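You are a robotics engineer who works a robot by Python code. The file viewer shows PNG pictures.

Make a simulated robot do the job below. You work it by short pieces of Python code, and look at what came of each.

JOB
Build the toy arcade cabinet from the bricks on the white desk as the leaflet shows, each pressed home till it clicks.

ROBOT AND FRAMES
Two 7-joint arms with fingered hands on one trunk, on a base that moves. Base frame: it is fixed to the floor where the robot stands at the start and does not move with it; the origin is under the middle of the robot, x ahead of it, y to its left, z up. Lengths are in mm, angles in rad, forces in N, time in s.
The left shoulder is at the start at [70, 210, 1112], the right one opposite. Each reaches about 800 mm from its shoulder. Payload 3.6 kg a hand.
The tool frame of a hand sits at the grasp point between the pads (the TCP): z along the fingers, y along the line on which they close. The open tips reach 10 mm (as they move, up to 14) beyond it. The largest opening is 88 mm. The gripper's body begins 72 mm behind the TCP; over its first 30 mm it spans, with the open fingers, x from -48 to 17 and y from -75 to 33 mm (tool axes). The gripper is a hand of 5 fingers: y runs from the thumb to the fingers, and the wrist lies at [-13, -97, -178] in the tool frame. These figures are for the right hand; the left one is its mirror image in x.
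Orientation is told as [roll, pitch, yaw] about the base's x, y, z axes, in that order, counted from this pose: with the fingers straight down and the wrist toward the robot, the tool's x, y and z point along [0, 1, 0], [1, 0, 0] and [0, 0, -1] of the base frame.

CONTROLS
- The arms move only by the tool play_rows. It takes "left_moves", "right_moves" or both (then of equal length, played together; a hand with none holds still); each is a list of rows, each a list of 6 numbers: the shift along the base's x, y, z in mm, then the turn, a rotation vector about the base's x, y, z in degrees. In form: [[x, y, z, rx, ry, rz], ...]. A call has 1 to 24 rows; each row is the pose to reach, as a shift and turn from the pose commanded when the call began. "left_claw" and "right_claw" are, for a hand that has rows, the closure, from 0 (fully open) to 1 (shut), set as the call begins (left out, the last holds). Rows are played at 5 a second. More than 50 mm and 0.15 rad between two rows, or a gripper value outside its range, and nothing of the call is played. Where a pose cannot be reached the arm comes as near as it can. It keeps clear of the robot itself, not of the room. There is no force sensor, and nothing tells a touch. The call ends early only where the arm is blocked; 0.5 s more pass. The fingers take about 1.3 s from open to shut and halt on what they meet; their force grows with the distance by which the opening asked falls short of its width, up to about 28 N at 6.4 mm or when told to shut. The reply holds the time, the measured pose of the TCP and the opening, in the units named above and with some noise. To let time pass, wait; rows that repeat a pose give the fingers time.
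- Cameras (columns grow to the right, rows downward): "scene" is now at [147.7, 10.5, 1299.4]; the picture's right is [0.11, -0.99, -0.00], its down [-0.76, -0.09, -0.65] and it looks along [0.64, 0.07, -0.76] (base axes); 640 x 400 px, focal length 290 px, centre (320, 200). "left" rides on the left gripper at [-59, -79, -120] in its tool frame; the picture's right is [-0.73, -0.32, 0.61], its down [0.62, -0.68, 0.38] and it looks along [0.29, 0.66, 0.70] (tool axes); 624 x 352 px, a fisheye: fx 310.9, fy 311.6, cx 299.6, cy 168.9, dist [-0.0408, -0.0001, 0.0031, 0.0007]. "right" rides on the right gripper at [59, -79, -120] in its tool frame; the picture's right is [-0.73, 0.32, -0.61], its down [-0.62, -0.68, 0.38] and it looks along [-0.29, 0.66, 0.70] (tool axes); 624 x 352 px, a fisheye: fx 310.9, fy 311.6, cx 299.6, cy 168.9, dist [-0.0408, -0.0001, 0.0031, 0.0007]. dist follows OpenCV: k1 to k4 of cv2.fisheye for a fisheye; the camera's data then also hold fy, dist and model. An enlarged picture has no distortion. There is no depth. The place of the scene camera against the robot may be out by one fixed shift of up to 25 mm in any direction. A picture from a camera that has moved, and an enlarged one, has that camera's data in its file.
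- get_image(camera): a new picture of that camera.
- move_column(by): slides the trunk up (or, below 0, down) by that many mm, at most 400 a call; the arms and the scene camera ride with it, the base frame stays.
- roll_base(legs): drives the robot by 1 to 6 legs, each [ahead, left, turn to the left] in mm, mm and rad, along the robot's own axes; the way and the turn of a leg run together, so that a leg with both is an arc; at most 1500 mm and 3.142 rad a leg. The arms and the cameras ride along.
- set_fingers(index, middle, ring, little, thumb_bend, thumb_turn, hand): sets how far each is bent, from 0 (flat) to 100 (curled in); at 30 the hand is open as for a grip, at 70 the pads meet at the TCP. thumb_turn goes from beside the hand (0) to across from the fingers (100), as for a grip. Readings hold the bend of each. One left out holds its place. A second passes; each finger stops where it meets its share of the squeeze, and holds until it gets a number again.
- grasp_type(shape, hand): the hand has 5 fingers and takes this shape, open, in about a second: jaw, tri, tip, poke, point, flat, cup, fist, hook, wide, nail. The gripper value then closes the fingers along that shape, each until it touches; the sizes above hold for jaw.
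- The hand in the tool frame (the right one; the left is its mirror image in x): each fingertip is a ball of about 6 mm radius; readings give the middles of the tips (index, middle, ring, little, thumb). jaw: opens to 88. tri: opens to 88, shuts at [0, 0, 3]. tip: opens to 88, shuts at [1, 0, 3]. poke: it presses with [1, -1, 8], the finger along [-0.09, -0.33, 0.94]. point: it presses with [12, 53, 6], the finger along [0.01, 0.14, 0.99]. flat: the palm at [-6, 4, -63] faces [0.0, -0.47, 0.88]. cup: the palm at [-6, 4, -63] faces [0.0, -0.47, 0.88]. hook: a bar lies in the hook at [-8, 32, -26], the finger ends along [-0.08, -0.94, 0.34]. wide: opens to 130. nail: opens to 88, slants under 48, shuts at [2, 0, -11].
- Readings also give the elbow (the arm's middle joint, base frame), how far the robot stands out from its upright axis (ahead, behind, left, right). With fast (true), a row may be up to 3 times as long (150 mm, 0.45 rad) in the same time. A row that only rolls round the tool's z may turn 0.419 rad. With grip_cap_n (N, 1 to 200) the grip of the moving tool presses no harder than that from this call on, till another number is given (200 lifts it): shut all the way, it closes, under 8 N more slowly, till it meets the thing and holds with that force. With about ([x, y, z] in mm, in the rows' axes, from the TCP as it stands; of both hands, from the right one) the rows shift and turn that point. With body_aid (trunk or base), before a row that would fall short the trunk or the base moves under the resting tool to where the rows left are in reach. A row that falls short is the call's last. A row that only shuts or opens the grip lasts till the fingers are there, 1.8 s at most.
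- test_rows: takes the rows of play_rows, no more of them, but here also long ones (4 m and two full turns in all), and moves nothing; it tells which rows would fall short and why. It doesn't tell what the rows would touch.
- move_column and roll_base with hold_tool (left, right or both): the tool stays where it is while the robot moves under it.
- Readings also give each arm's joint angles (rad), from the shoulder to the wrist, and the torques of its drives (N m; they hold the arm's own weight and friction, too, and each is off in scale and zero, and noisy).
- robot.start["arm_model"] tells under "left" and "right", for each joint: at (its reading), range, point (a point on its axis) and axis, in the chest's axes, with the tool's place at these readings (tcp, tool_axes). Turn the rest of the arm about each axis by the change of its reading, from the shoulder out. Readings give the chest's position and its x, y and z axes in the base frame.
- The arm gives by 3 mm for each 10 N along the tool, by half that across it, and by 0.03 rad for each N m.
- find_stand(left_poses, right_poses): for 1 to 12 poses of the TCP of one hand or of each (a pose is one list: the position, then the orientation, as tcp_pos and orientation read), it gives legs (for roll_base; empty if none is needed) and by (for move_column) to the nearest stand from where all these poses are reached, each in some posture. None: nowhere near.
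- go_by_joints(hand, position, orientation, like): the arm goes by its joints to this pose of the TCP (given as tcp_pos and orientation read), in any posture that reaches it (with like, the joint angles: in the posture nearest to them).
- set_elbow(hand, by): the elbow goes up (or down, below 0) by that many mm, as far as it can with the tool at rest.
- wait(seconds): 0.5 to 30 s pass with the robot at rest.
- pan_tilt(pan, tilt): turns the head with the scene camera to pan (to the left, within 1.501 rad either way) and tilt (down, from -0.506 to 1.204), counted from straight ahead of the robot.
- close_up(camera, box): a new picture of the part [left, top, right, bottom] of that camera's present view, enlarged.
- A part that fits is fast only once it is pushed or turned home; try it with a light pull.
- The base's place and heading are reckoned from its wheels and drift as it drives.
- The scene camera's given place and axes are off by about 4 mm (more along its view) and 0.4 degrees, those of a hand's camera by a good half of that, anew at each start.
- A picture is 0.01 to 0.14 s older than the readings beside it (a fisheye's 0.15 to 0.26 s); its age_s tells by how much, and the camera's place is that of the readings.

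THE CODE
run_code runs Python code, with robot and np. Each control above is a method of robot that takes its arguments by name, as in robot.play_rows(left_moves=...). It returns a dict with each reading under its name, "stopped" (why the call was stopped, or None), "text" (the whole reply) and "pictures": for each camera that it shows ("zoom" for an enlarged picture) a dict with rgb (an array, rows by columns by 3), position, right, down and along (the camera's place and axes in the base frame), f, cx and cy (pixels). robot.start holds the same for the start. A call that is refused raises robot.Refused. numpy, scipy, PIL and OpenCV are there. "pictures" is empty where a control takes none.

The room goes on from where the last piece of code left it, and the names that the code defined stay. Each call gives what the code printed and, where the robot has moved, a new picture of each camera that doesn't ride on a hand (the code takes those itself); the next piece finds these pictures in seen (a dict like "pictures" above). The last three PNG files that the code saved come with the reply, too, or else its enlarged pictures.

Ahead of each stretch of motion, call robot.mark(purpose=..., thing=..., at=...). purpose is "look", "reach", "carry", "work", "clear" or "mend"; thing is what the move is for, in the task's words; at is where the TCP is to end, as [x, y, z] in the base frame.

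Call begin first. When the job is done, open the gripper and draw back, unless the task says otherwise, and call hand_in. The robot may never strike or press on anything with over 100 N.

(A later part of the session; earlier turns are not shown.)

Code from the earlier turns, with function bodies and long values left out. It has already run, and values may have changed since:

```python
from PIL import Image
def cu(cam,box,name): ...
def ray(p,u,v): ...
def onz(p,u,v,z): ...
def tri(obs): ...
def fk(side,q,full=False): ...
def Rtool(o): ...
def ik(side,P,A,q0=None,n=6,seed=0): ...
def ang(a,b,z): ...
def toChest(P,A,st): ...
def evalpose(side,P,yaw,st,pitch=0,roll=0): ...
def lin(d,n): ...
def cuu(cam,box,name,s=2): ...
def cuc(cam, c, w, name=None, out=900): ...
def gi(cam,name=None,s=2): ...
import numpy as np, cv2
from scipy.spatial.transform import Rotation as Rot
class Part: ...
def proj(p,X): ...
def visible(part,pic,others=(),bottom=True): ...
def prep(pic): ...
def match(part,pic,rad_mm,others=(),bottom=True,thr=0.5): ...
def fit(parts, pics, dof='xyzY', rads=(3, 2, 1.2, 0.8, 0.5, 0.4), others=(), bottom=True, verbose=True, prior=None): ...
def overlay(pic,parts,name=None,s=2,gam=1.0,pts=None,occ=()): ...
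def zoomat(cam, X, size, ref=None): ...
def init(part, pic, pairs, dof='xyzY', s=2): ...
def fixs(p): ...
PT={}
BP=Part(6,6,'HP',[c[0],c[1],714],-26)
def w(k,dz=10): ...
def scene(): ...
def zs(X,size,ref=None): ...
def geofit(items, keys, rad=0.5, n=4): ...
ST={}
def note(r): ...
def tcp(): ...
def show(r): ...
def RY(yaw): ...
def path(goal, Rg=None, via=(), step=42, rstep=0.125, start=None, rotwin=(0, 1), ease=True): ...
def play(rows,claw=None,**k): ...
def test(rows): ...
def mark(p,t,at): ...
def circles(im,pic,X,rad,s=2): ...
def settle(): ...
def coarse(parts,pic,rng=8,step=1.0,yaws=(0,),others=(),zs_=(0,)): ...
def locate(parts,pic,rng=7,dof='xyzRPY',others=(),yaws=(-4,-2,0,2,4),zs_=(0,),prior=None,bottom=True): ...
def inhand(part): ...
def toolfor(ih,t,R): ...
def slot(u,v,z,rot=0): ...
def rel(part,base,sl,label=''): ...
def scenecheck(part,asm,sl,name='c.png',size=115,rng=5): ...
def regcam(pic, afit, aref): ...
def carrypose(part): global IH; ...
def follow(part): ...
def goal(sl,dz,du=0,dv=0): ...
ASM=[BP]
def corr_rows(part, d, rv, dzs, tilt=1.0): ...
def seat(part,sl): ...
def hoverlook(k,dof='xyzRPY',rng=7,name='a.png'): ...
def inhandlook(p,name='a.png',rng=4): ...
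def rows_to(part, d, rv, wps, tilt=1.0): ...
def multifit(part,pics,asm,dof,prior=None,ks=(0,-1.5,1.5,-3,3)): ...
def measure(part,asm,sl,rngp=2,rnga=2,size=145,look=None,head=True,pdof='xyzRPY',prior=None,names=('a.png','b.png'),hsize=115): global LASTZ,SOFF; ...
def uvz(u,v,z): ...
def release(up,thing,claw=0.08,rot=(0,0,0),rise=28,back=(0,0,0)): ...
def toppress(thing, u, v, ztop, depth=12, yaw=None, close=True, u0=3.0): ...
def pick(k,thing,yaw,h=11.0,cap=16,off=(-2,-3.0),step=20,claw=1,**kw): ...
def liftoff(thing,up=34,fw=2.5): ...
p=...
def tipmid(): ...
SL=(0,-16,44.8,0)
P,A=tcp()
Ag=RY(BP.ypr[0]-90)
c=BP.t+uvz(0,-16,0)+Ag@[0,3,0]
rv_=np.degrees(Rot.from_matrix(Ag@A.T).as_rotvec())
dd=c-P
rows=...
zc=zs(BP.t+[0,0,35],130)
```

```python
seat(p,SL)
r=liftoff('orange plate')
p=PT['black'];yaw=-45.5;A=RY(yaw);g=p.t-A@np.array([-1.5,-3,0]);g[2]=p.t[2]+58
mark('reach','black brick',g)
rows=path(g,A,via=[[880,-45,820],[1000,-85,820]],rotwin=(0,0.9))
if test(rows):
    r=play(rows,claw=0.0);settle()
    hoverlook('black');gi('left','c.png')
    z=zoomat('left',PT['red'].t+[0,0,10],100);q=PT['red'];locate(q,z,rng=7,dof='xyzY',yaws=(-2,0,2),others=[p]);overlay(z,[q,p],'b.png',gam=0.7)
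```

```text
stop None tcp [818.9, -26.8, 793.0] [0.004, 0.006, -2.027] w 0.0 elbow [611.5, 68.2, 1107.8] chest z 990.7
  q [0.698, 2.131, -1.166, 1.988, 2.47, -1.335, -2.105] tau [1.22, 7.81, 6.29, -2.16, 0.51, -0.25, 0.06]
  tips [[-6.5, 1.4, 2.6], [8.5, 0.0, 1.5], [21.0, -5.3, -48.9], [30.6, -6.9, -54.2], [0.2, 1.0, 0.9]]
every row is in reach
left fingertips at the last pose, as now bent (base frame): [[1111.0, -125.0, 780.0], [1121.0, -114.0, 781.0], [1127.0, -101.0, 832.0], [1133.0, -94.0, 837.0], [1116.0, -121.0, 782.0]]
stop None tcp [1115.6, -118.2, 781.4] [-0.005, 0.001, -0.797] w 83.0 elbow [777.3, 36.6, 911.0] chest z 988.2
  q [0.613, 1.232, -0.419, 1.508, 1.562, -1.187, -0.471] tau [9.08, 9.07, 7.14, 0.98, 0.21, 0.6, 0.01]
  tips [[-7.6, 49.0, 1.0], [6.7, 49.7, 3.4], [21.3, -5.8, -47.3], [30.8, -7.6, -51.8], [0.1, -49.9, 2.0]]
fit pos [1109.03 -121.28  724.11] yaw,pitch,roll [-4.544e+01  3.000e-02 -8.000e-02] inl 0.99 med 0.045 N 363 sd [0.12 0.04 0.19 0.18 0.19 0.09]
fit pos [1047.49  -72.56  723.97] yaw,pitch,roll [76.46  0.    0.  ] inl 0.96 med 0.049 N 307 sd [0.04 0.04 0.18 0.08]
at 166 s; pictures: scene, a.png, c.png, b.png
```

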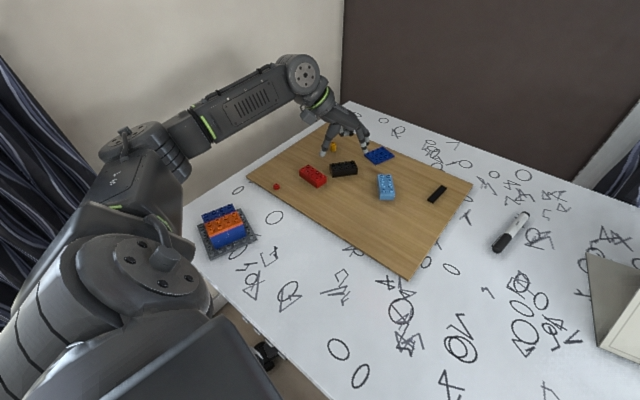

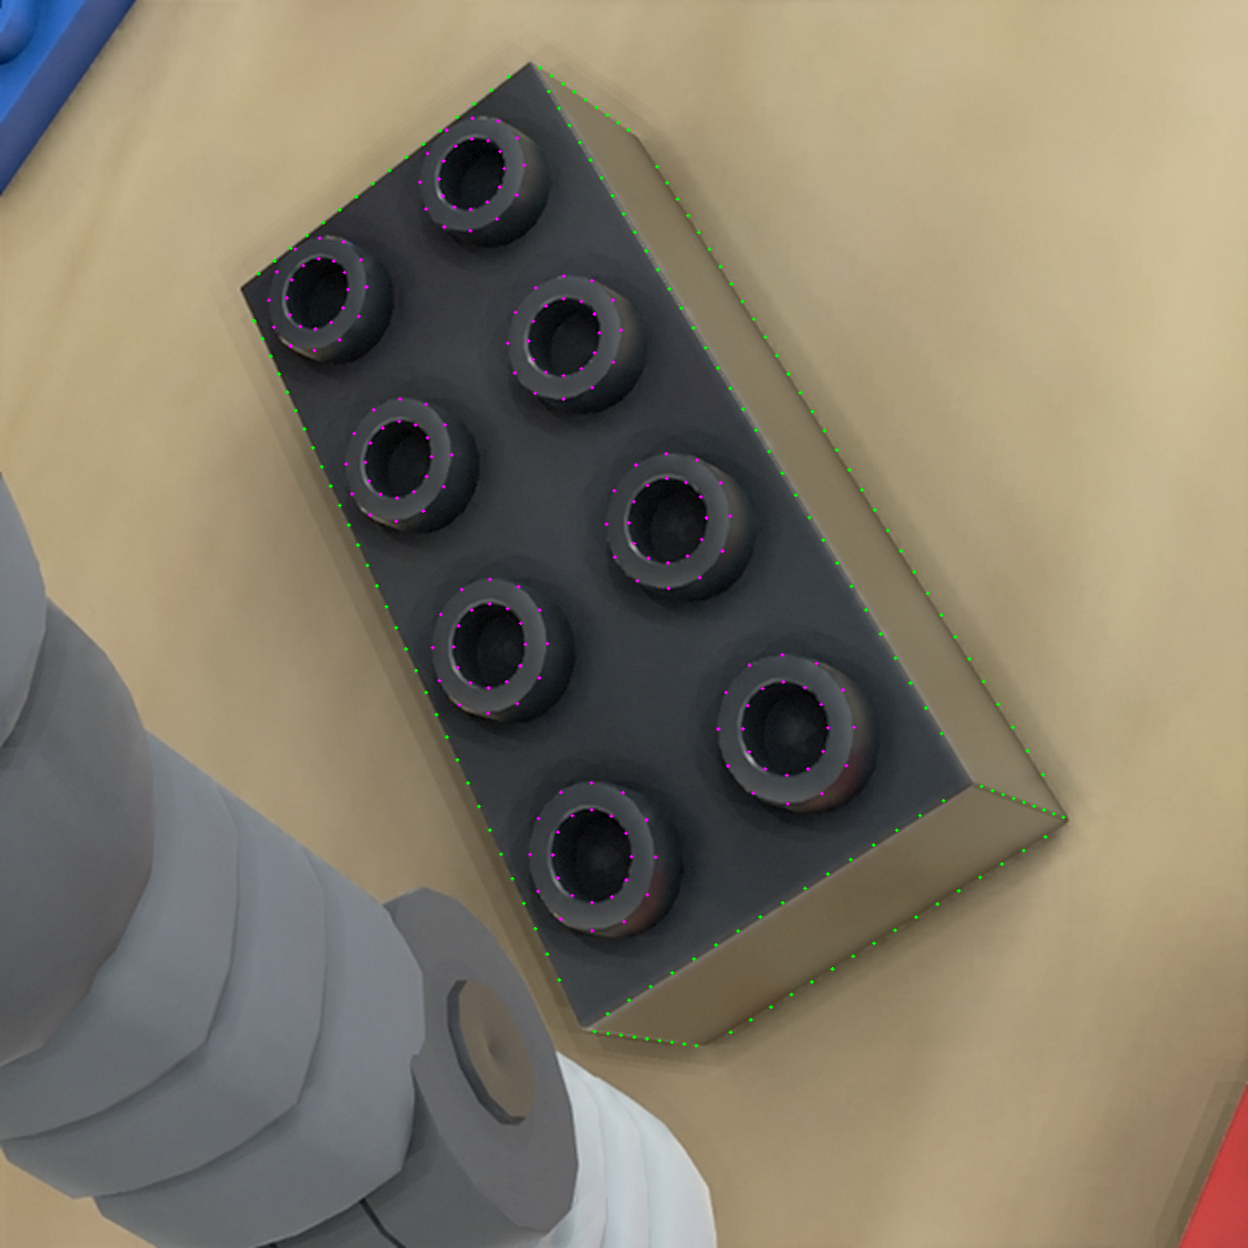

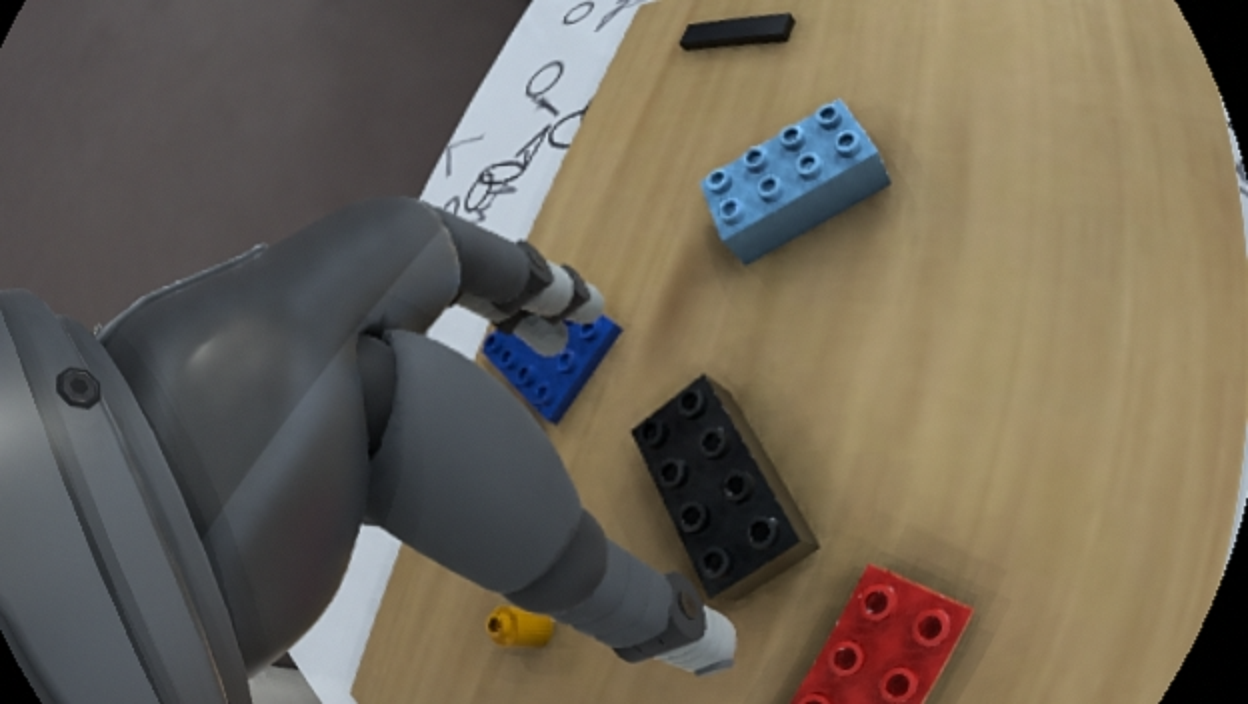

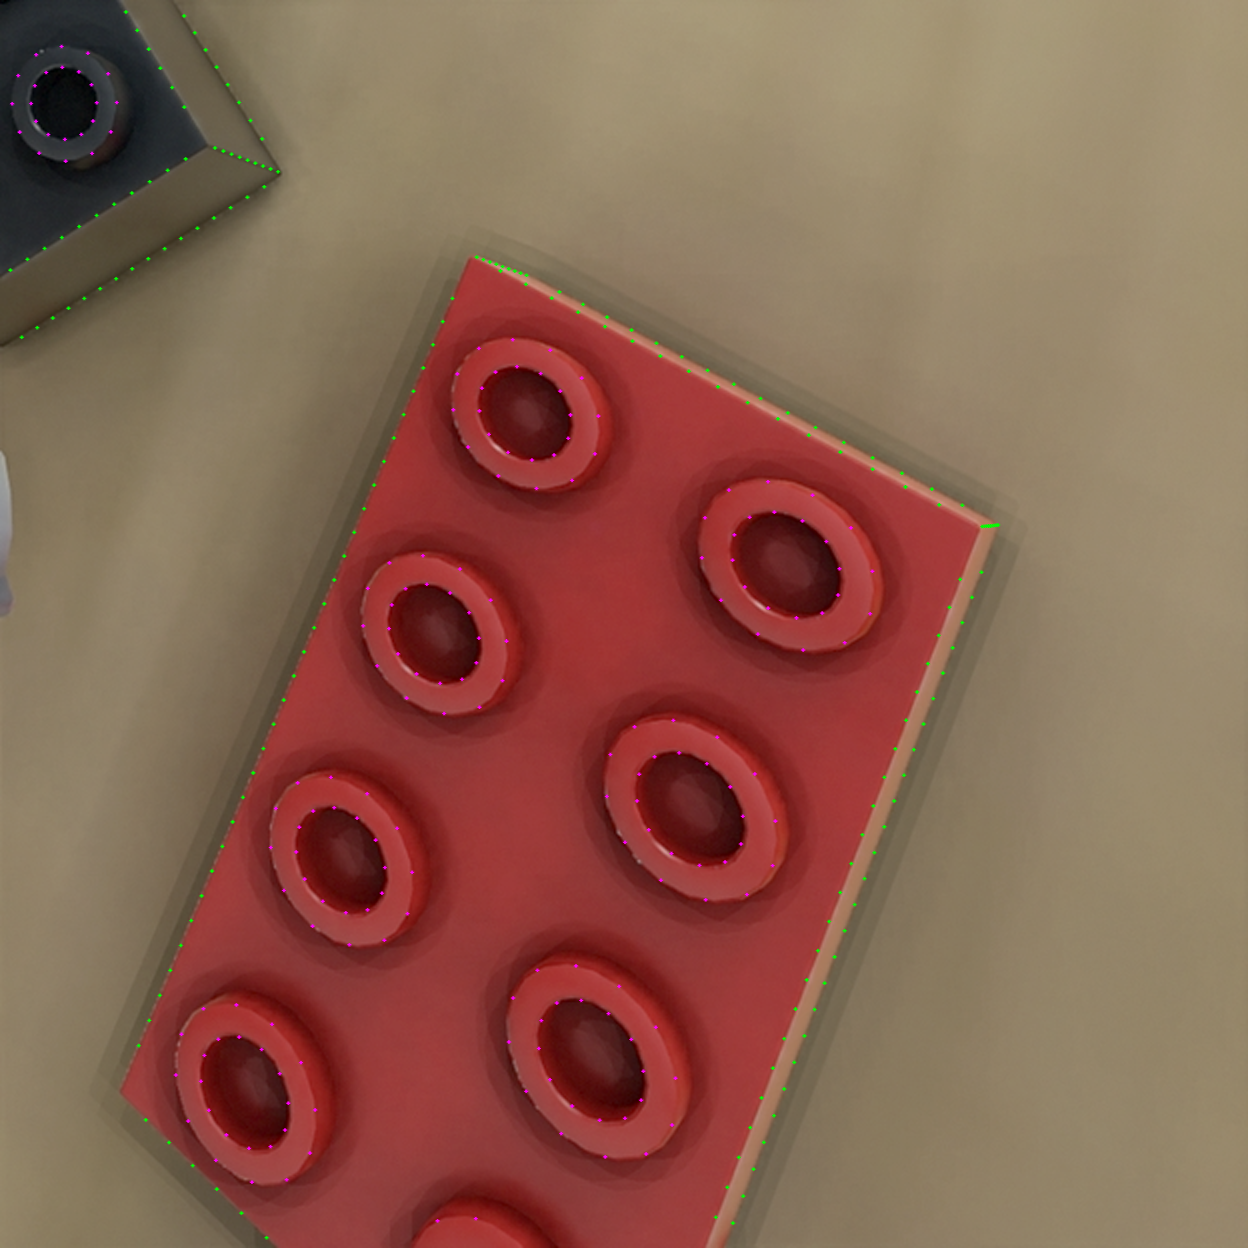

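```python
H=gi('left')
for k,nm in (('lblue','b.png'),('yellow','c.png'),('tile',None)):
    q=PT[k];z=zoomat('left',q.t+[0,0,q.H/2],max(50,q.half.max()*2+36),H);q.t[2]=724.1
    print(k,q.t.round(1),end=' -> ');locate(q,z,rng=7,dof='xy' if q.round else 'xyY',yaws=(0,) if q.round else (-2,0,2))
    if nm: overlay(z,[q],nm,gam=0.7)
def pick(k,thing,yaw,h=10.3,cap=16,off=(-1.5,-3.0),step=20,claw=1,pre=None,**kw):
    p=PT[k];A=RY(yaw);g=p.t-A@np.array([off[0],off[1],0]);g[2]=p.t[2]+h
    mark('reach',thing,g)
    rows=path(g,A,via=[[g[0],g[1],max(g[2]+22,0.5*(g[2]+tcp()[0][2]))]],step=step,rotwin=(0,0.5))
    if not test(rows): return None
    r=play(rows,claw=pre)
    if r['stopped']: return None
    r=play([[0]*6],claw=claw,grip_cap_n=cap);r=settle();show(r)
    inhandlook(p);return r
r=pick('black','black brick',-45.4,pre=0.06)
```

```text
lblue [1109.6 -233.4  724.1] -> fit pos [1105.8  -232.72  724.1 ] yaw,pitch,roll [30.61  0.    0.  ] inl 0.99 med 0.043 N 326 sd [0.03 0.04 0.11]
yellow [1177.1  -48.5  724.1] -> fit pos [1172.81  -53.47  724.1 ] yaw,pitch,roll [0. 0. 0.] inl 0.82 med 0.074 N 97 sd [0.09 0.06]
tile [1159.  -341.5  724.1] -> fit pos [1153.89 -338.07  724.1 ] yaw,pitch,roll [-11.26   0.     0.  ] inl 0.95 med 0.077 N 129 sd [0.1  0.07 0.19]
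every row is in reach
left fingertips at the last pose, as now bent (base frame): [[1141.0, -165.0, 734.0], [1152.0, -155.0, 733.0], [1122.0, -105.0, 783.0], [1129.0, -97.0, 788.0], [1077.0, -88.0, 735.0]]
stop None tcp [1113.4, -123.2, 735.5] [-0.003, 0.001, -0.797] w 80.9 elbow [769.0, 30.0, 899.1] chest z 988.2
  q [0.515, 1.208, -0.431, 1.499, 1.545, -1.079, -0.503] tau [9.71, 8.68, 7.4, 0.88, 0.19, 0.55, 0.01]
  tips [[-7.4, 47.3, 3.2], [7.7, 47.3, 2.6], [21.3, -5.8, -47.3], [30.8, -7.6, -51.8], [0.0, -48.2, 1.9]]
stop None tcp [1113.3, -123.2, 735.5] [-0.003, 0.001, -0.797] w 57.2 elbow [769.0, 30.0, 899.1] chest z 988.1
  q [0.515, 1.208, -0.431, 1.499, 1.545, -1.079, -0.503] tau [9.91, 9.14, 7.55, 0.89, 0.31, 0.54, 0.07]
  tips [[-7.0, 36.9, 3.1], [8.6, 36.1, 2.9], [20.7, -5.0, -48.9], [29.4, -5.7, -53.7], [-0.2, -33.4, 3.6]]
stop None tcp [1113.3, -123.2, 735.5] [-0.003, 0.001, -0.797] w 55.3 elbow [769.0, 30.0, 899.1] chest z 988.1
  q [0.515, 1.208, -0.431, 1.499, 1.545, -1.079, -0.503] tau [9.66, 9.45, 7.68, 1.22, 0.29, 0.57, 0.01]
  tips [[-7.0, 36.9, 3.1], [6.9, 36.9, 3.5], [21.1, -6.2, -51.1], [29.2, -6.0, -57.1], [-0.3, -34.1, 1.4]]
fit pos [1112.14 -123.59  723.02] yaw,pitch,roll [-45.72  -0.47  -0.41] inl 0.78 med 0.043 N 357 sd [0.24 0.08 0.27 0.23 0.21 0.12]
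in tool [-1.1 -0.5 12.5]
at 169 s; pictures: scene, b.png, c.png, a.png
```

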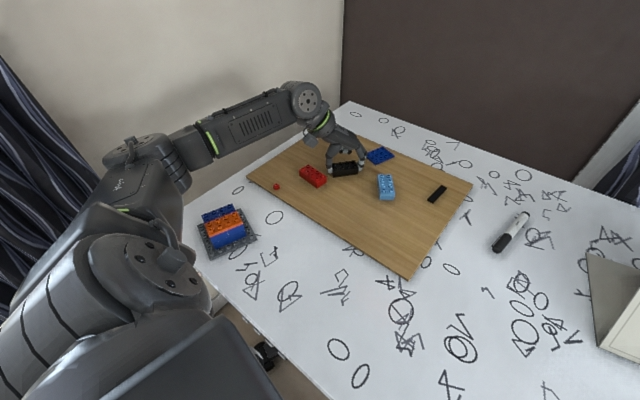

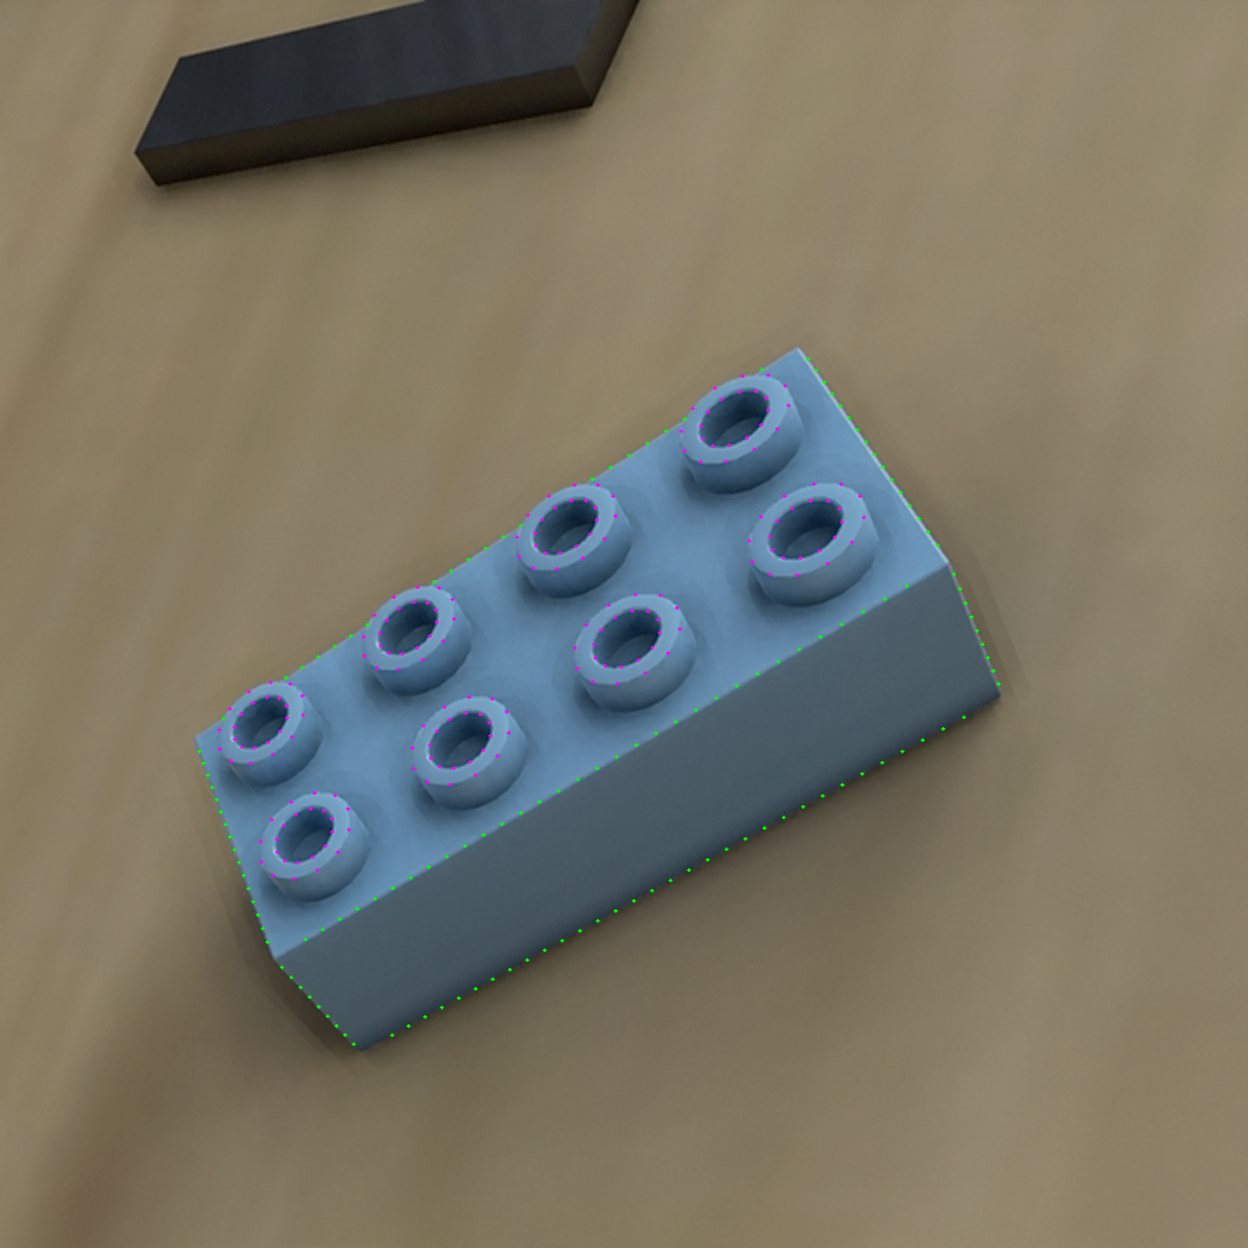

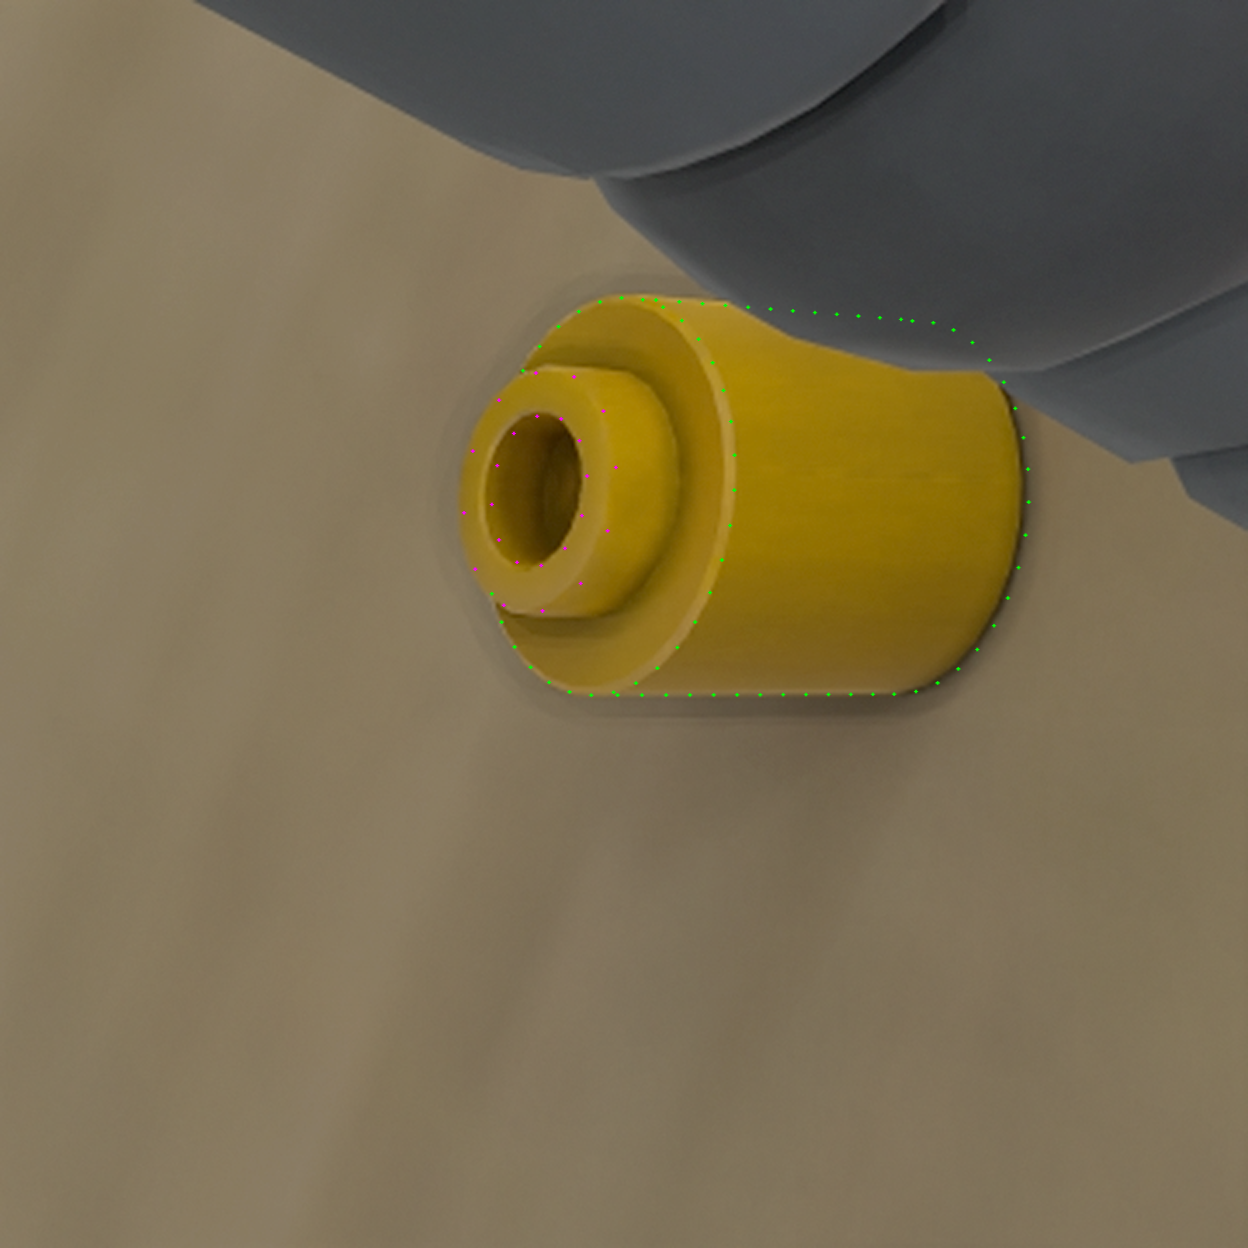

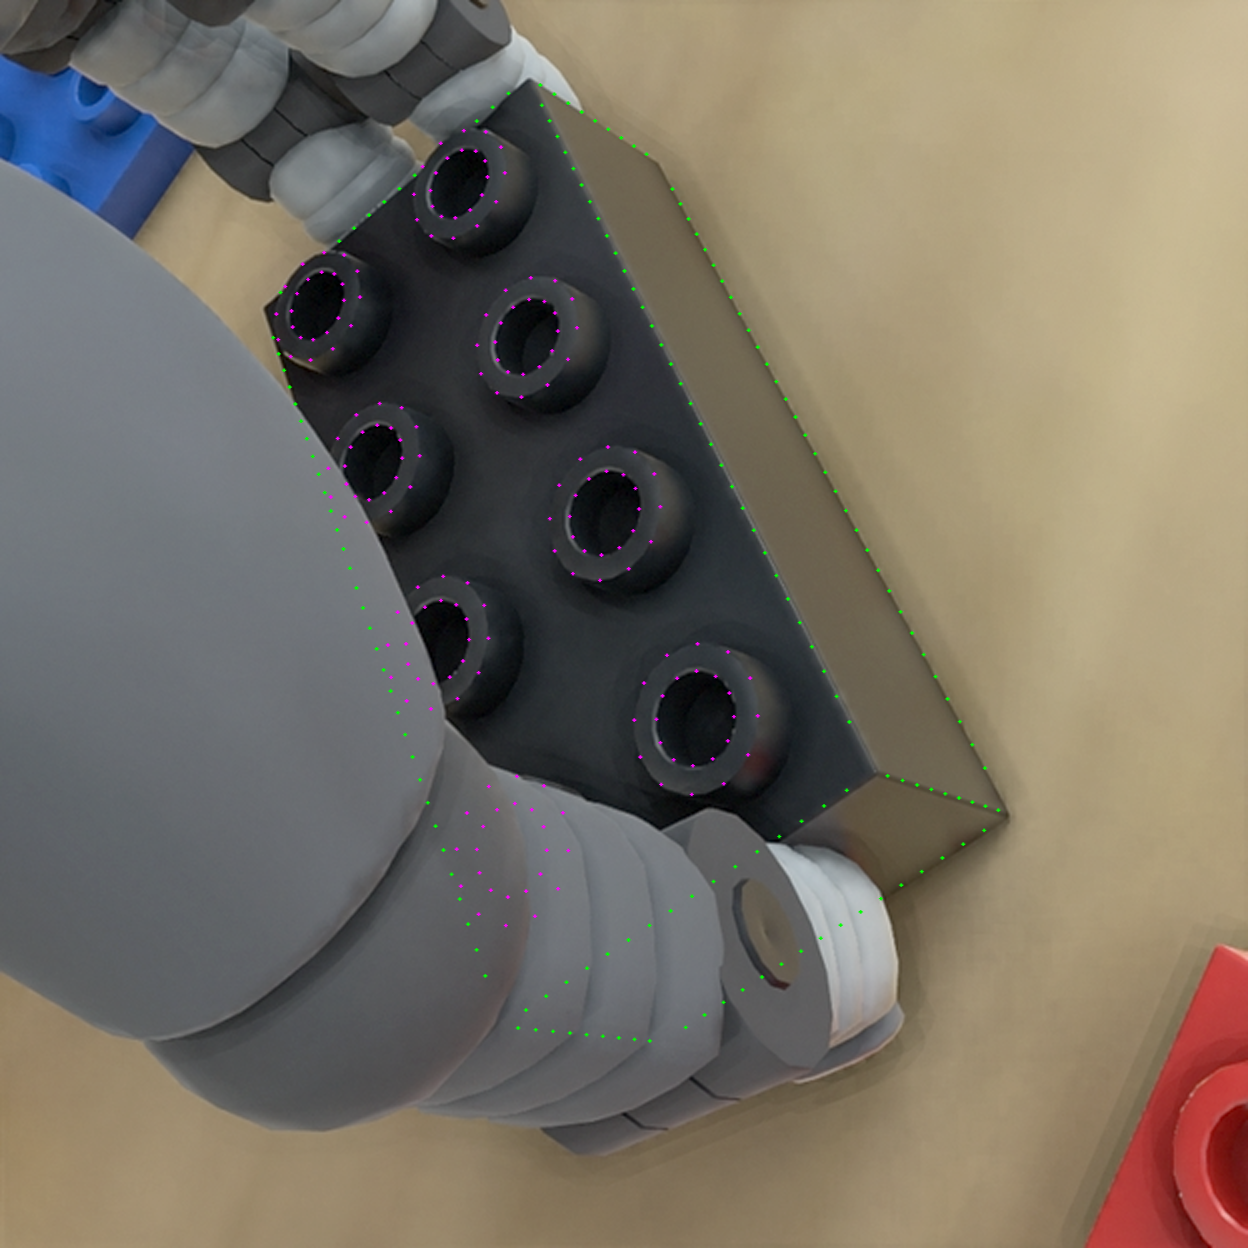

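```python
p=PT['black'];SL=(0,16,44.8,0)
g,A=goal(SL,16,0,1.5);P,_=tcp()
mark('carry','black brick',goal(SL,0)[0])
rows=path(g,A,via=[P+[-3,1,30],[1060,-98,800],[930,-35,815],g+[8,-3,14]],rotwin=(0.1,0.9))
if test(rows):
    r=play(rows);settle();follow(p)
    d,rv=measure(p,ASM,SL,rngp=3,rnga=4)
```

```text
every row is in reach
left fingertips at the last pose, as now bent (base frame): [[867.0, -15.0, 785.0], [873.0, -2.0, 785.0], [840.0, 29.0, 841.0], [844.0, 37.0, 846.0], [806.0, 22.0, 786.0]]
stop None tcp [834.6, 7.6, 787.8] [0.007, 0.005, -0.455] w 54.9 elbow [503.1, 38.9, 1118.7] chest z 989.9
  q [0.942, 2.452, -1.518, 2.248, 2.313, -0.463, -0.867] tau [-2.25, 5.48, 6.02, -1.96, 0.16, 0.28, 0.01]
  tips [[-7.0, 36.9, 3.1], [6.9, 36.9, 3.5], [20.9, -4.4, -54.6], [32.1, -5.3, -58.7], [-0.3, -34.1, 1.4]]
fit pos [825.19 -14.22 715.03] yaw,pitch,roll [-26.54  -0.14   0.07] inl 0.78 med 0.091 N 1252 sd [0.04 0.03 0.09 0.04 0.05 0.03]
head inl 0.84 [ 2.3 -1.7 -2. ]
joint pos [834.11   7.14 777.34] yaw,pitch,roll [-25.88  -0.     0.39] inl 0.83 med 0.072
=> off u,v,z [-1.41  7.16 17.49] rot about u,v,z [0.32 0.14 0.66]
at 173 s; pictures: scene, b.png, a.png
```

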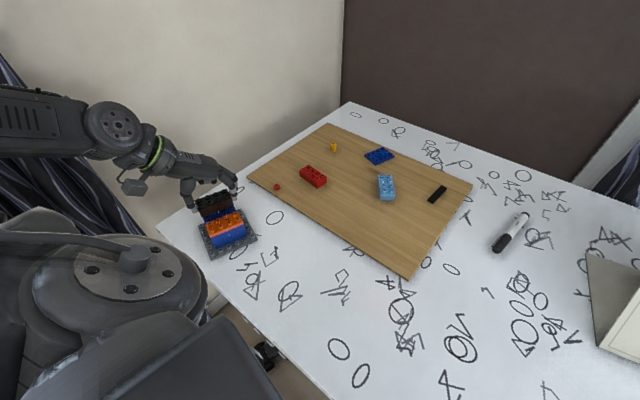

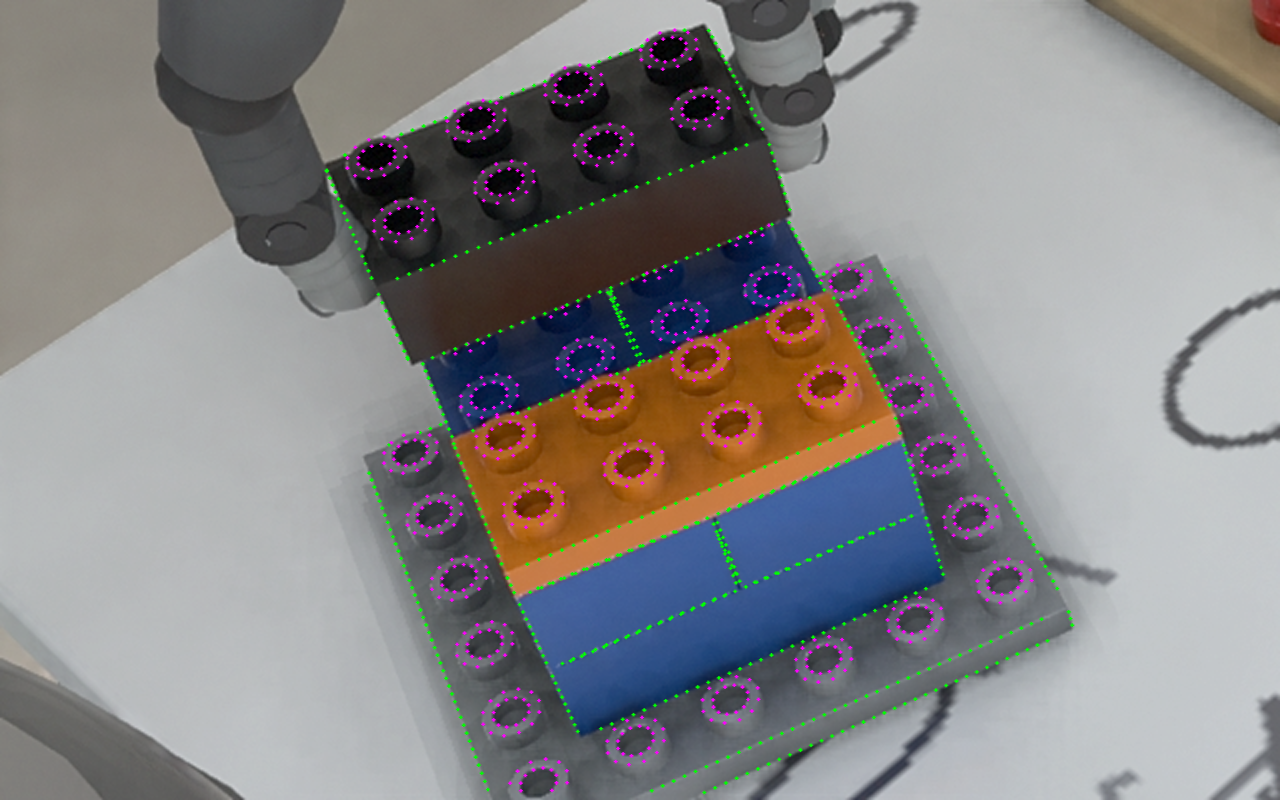

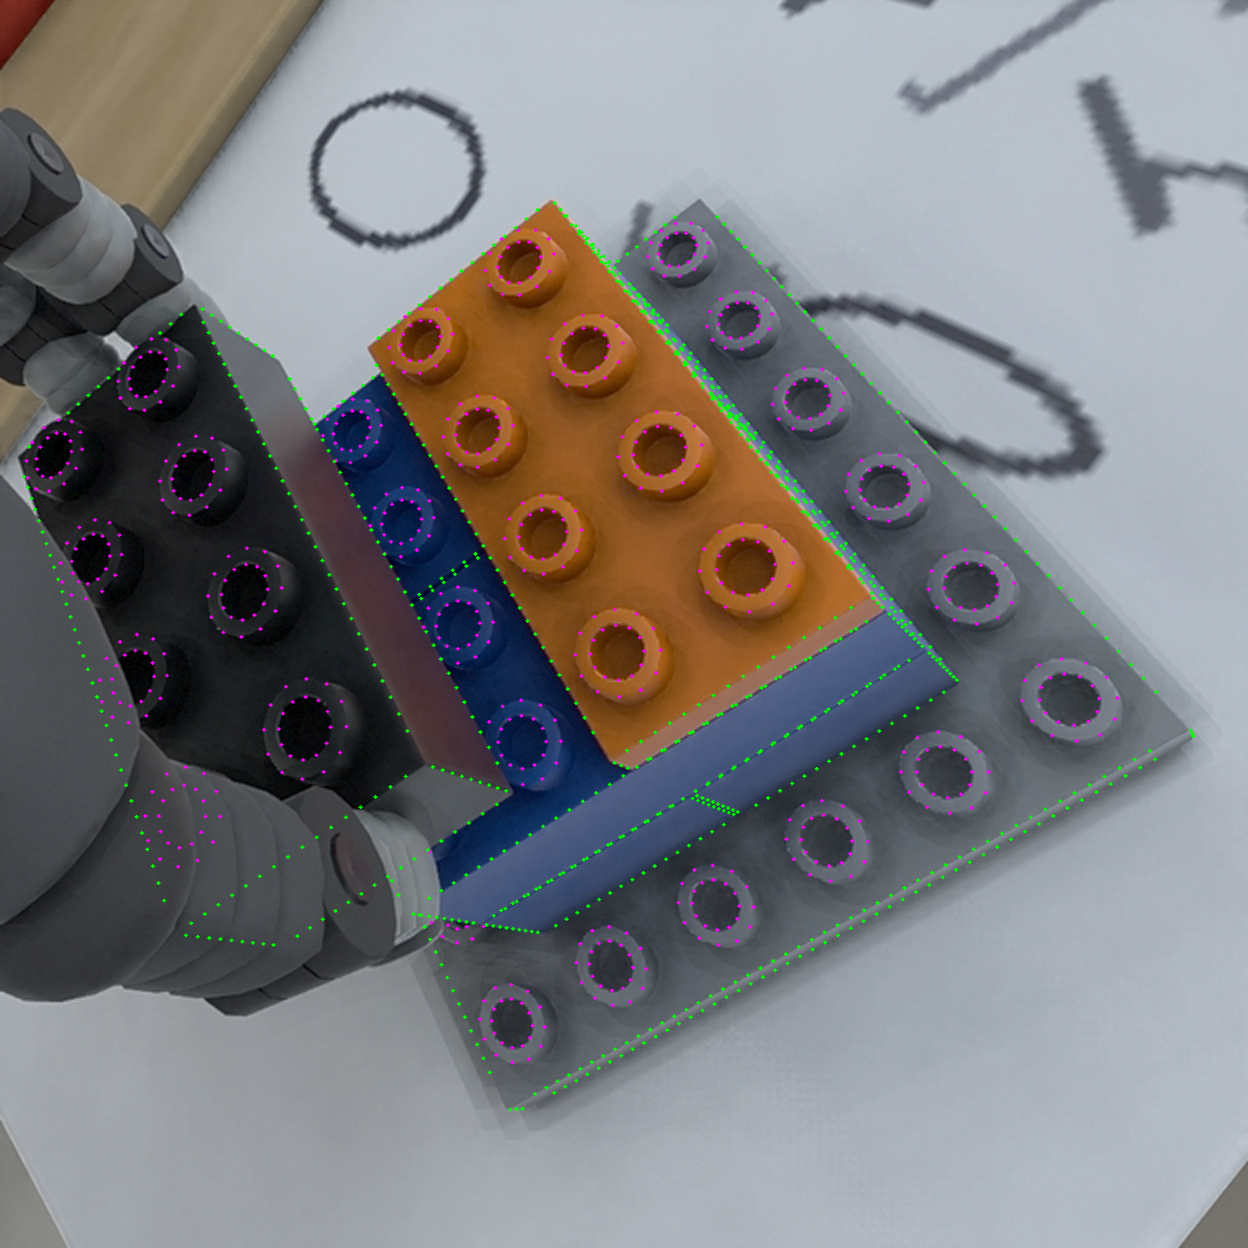

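```python
rows=rows_to(p,d,rv,[(-0.4,2.2,13.5),(0,0.5,9),(0,0.3,6.3)])
r=play(rows);settle();follow(p)
d,rv=measure(p,ASM,SL)
```

```text
stop None tcp [834.6, 1.3, 777.4] [0.002, -0.002, -0.464] w 54.9 elbow [506.6, 44.1, 1117.9] chest z 989.9
  q [0.951, 2.435, -1.553, 2.258, 2.297, -0.433, -0.874] tau [-2.7, 5.42, 6.08, -1.14, 0.17, 0.46, 0.03]
  tips [[-7.0, 36.9, 3.1], [6.9, 36.9, 3.5], [20.9, -4.4, -54.6], [32.1, -5.3, -58.7], [-0.3, -34.1, 1.4]]
fit pos [825.19 -14.32 715.12] yaw,pitch,roll [-26.58  -0.05   0.28] inl 0.83 med 0.078 N 1136 sd [0.04 0.03 0.09 0.04 0.05 0.03]
head inl 0.85 [ 2.3 -1.5 -2.2]
joint pos [8.3304e+02 4.3000e-01 7.6717e+02] yaw,pitch,roll [-26.4   -0.25   0.36] inl 0.83 med 0.065
=> off u,v,z [0.46 0.96 7.17] rot about u,v,z [ 0.08 -0.2   0.19]
at 174 s; pictures: scene, b.png, a.png
```

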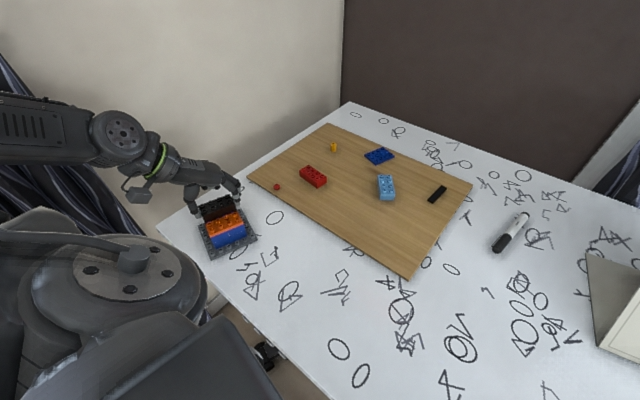

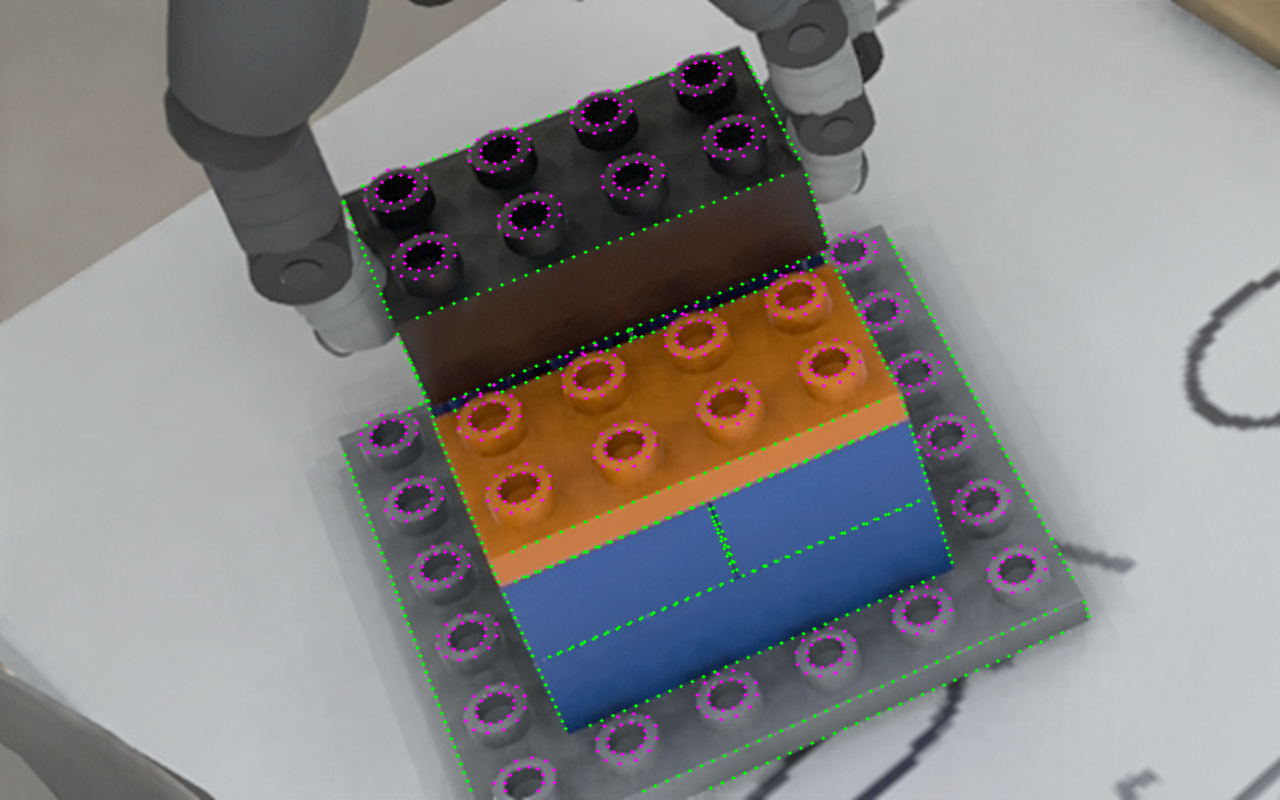

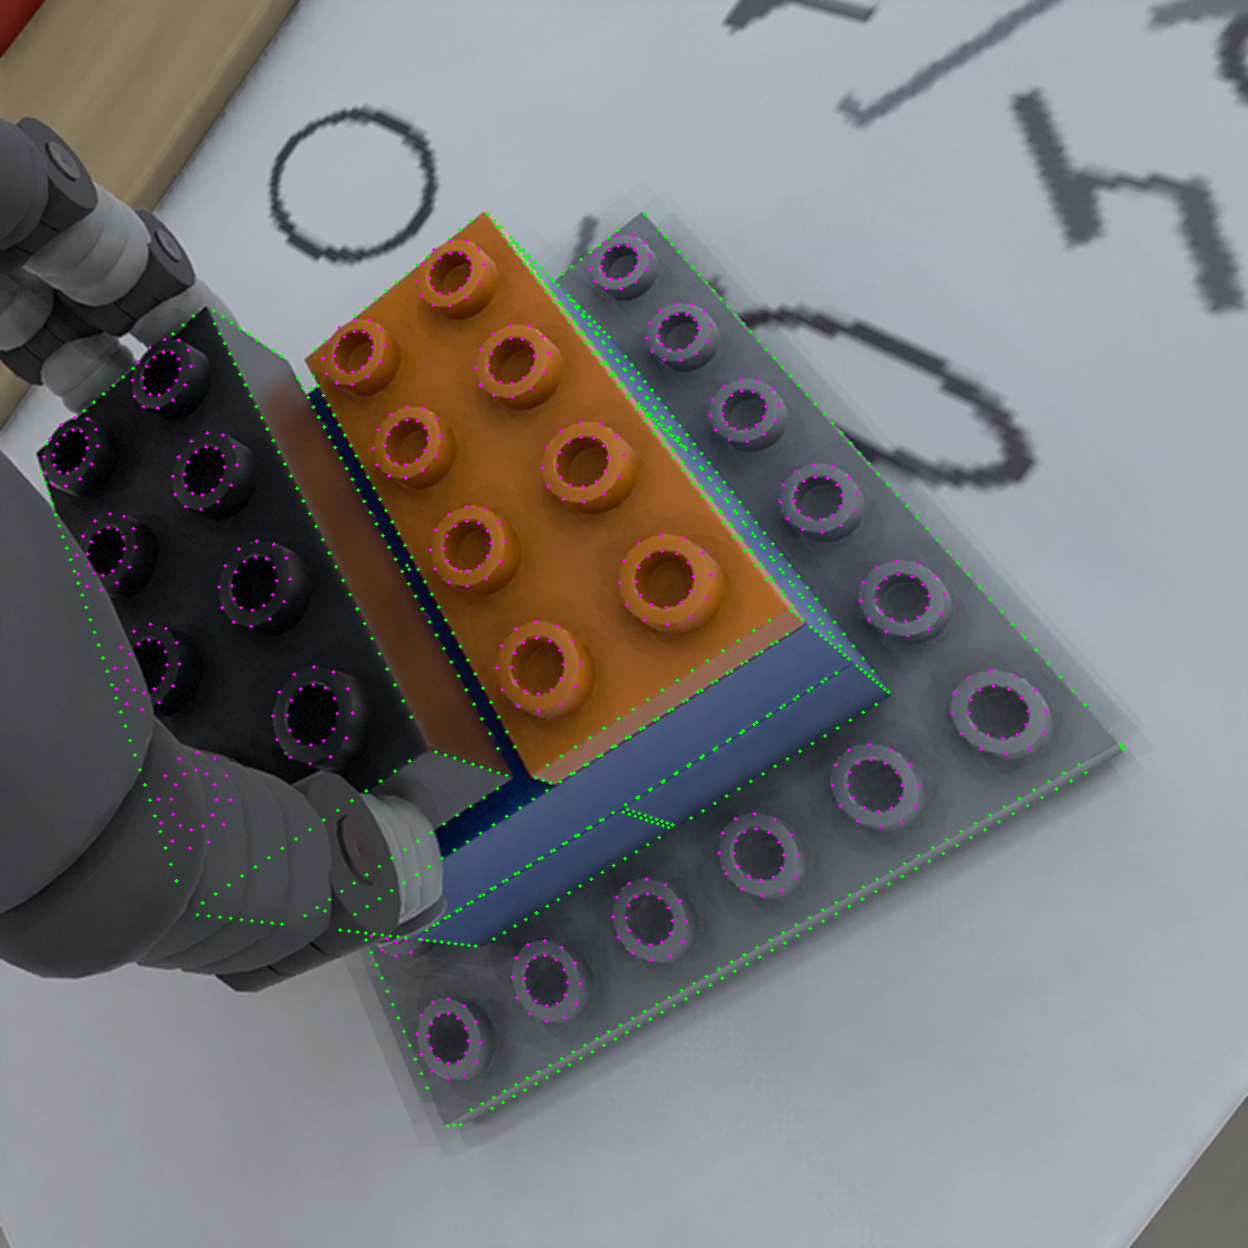

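```python
rows=rows_to(p,d,rv,[(0,0.0,5.2),(0,0,3),(0,0,1.0)])
r=play(rows);settle();follow(p);p.t[2]=max(p.t[2],slot(*SL)[0][2]+3.3)
d,rv=measure(p,ASM,SL)
```

```text
stop None tcp [832.3, -1.0, 772.3] [0.001, 0.006, -0.464] w 54.5 elbow [510.6, 43.9, 1116.2] chest z 990.1
  q [0.937, 2.423, -1.559, 2.26, 2.286, -0.419, -0.866] tau [-2.63, 4.81, 4.89, -1.69, -0.01, -0.06, 0.04]
  tips [[-7.0, 36.9, 3.1], [6.9, 36.9, 3.5], [20.9, -4.4, -54.6], [32.1, -5.3, -58.7], [-0.3, -34.1, 1.4]]
fit pos [824.71 -14.64 715.34] yaw,pitch,roll [-2.669e+01  1.000e-02  3.500e-01] inl 0.84 med 0.075 N 1107 sd [0.04 0.03 0.09 0.04 0.05 0.03]
head inl 0.86 [ 2.9 -1.3 -2.2]
joint pos [ 8.3163e+02 -6.1000e-01  7.6344e+02] yaw,pitch,roll [-26.7    0.07   1.17] inl 0.82 med 0.062
=> off u,v,z [-0.13 -0.07  3.2 ] rot about u,v,z [ 0.82  0.06 -0.01]
at 176 s; pictures: scene, b.png, a.png
```

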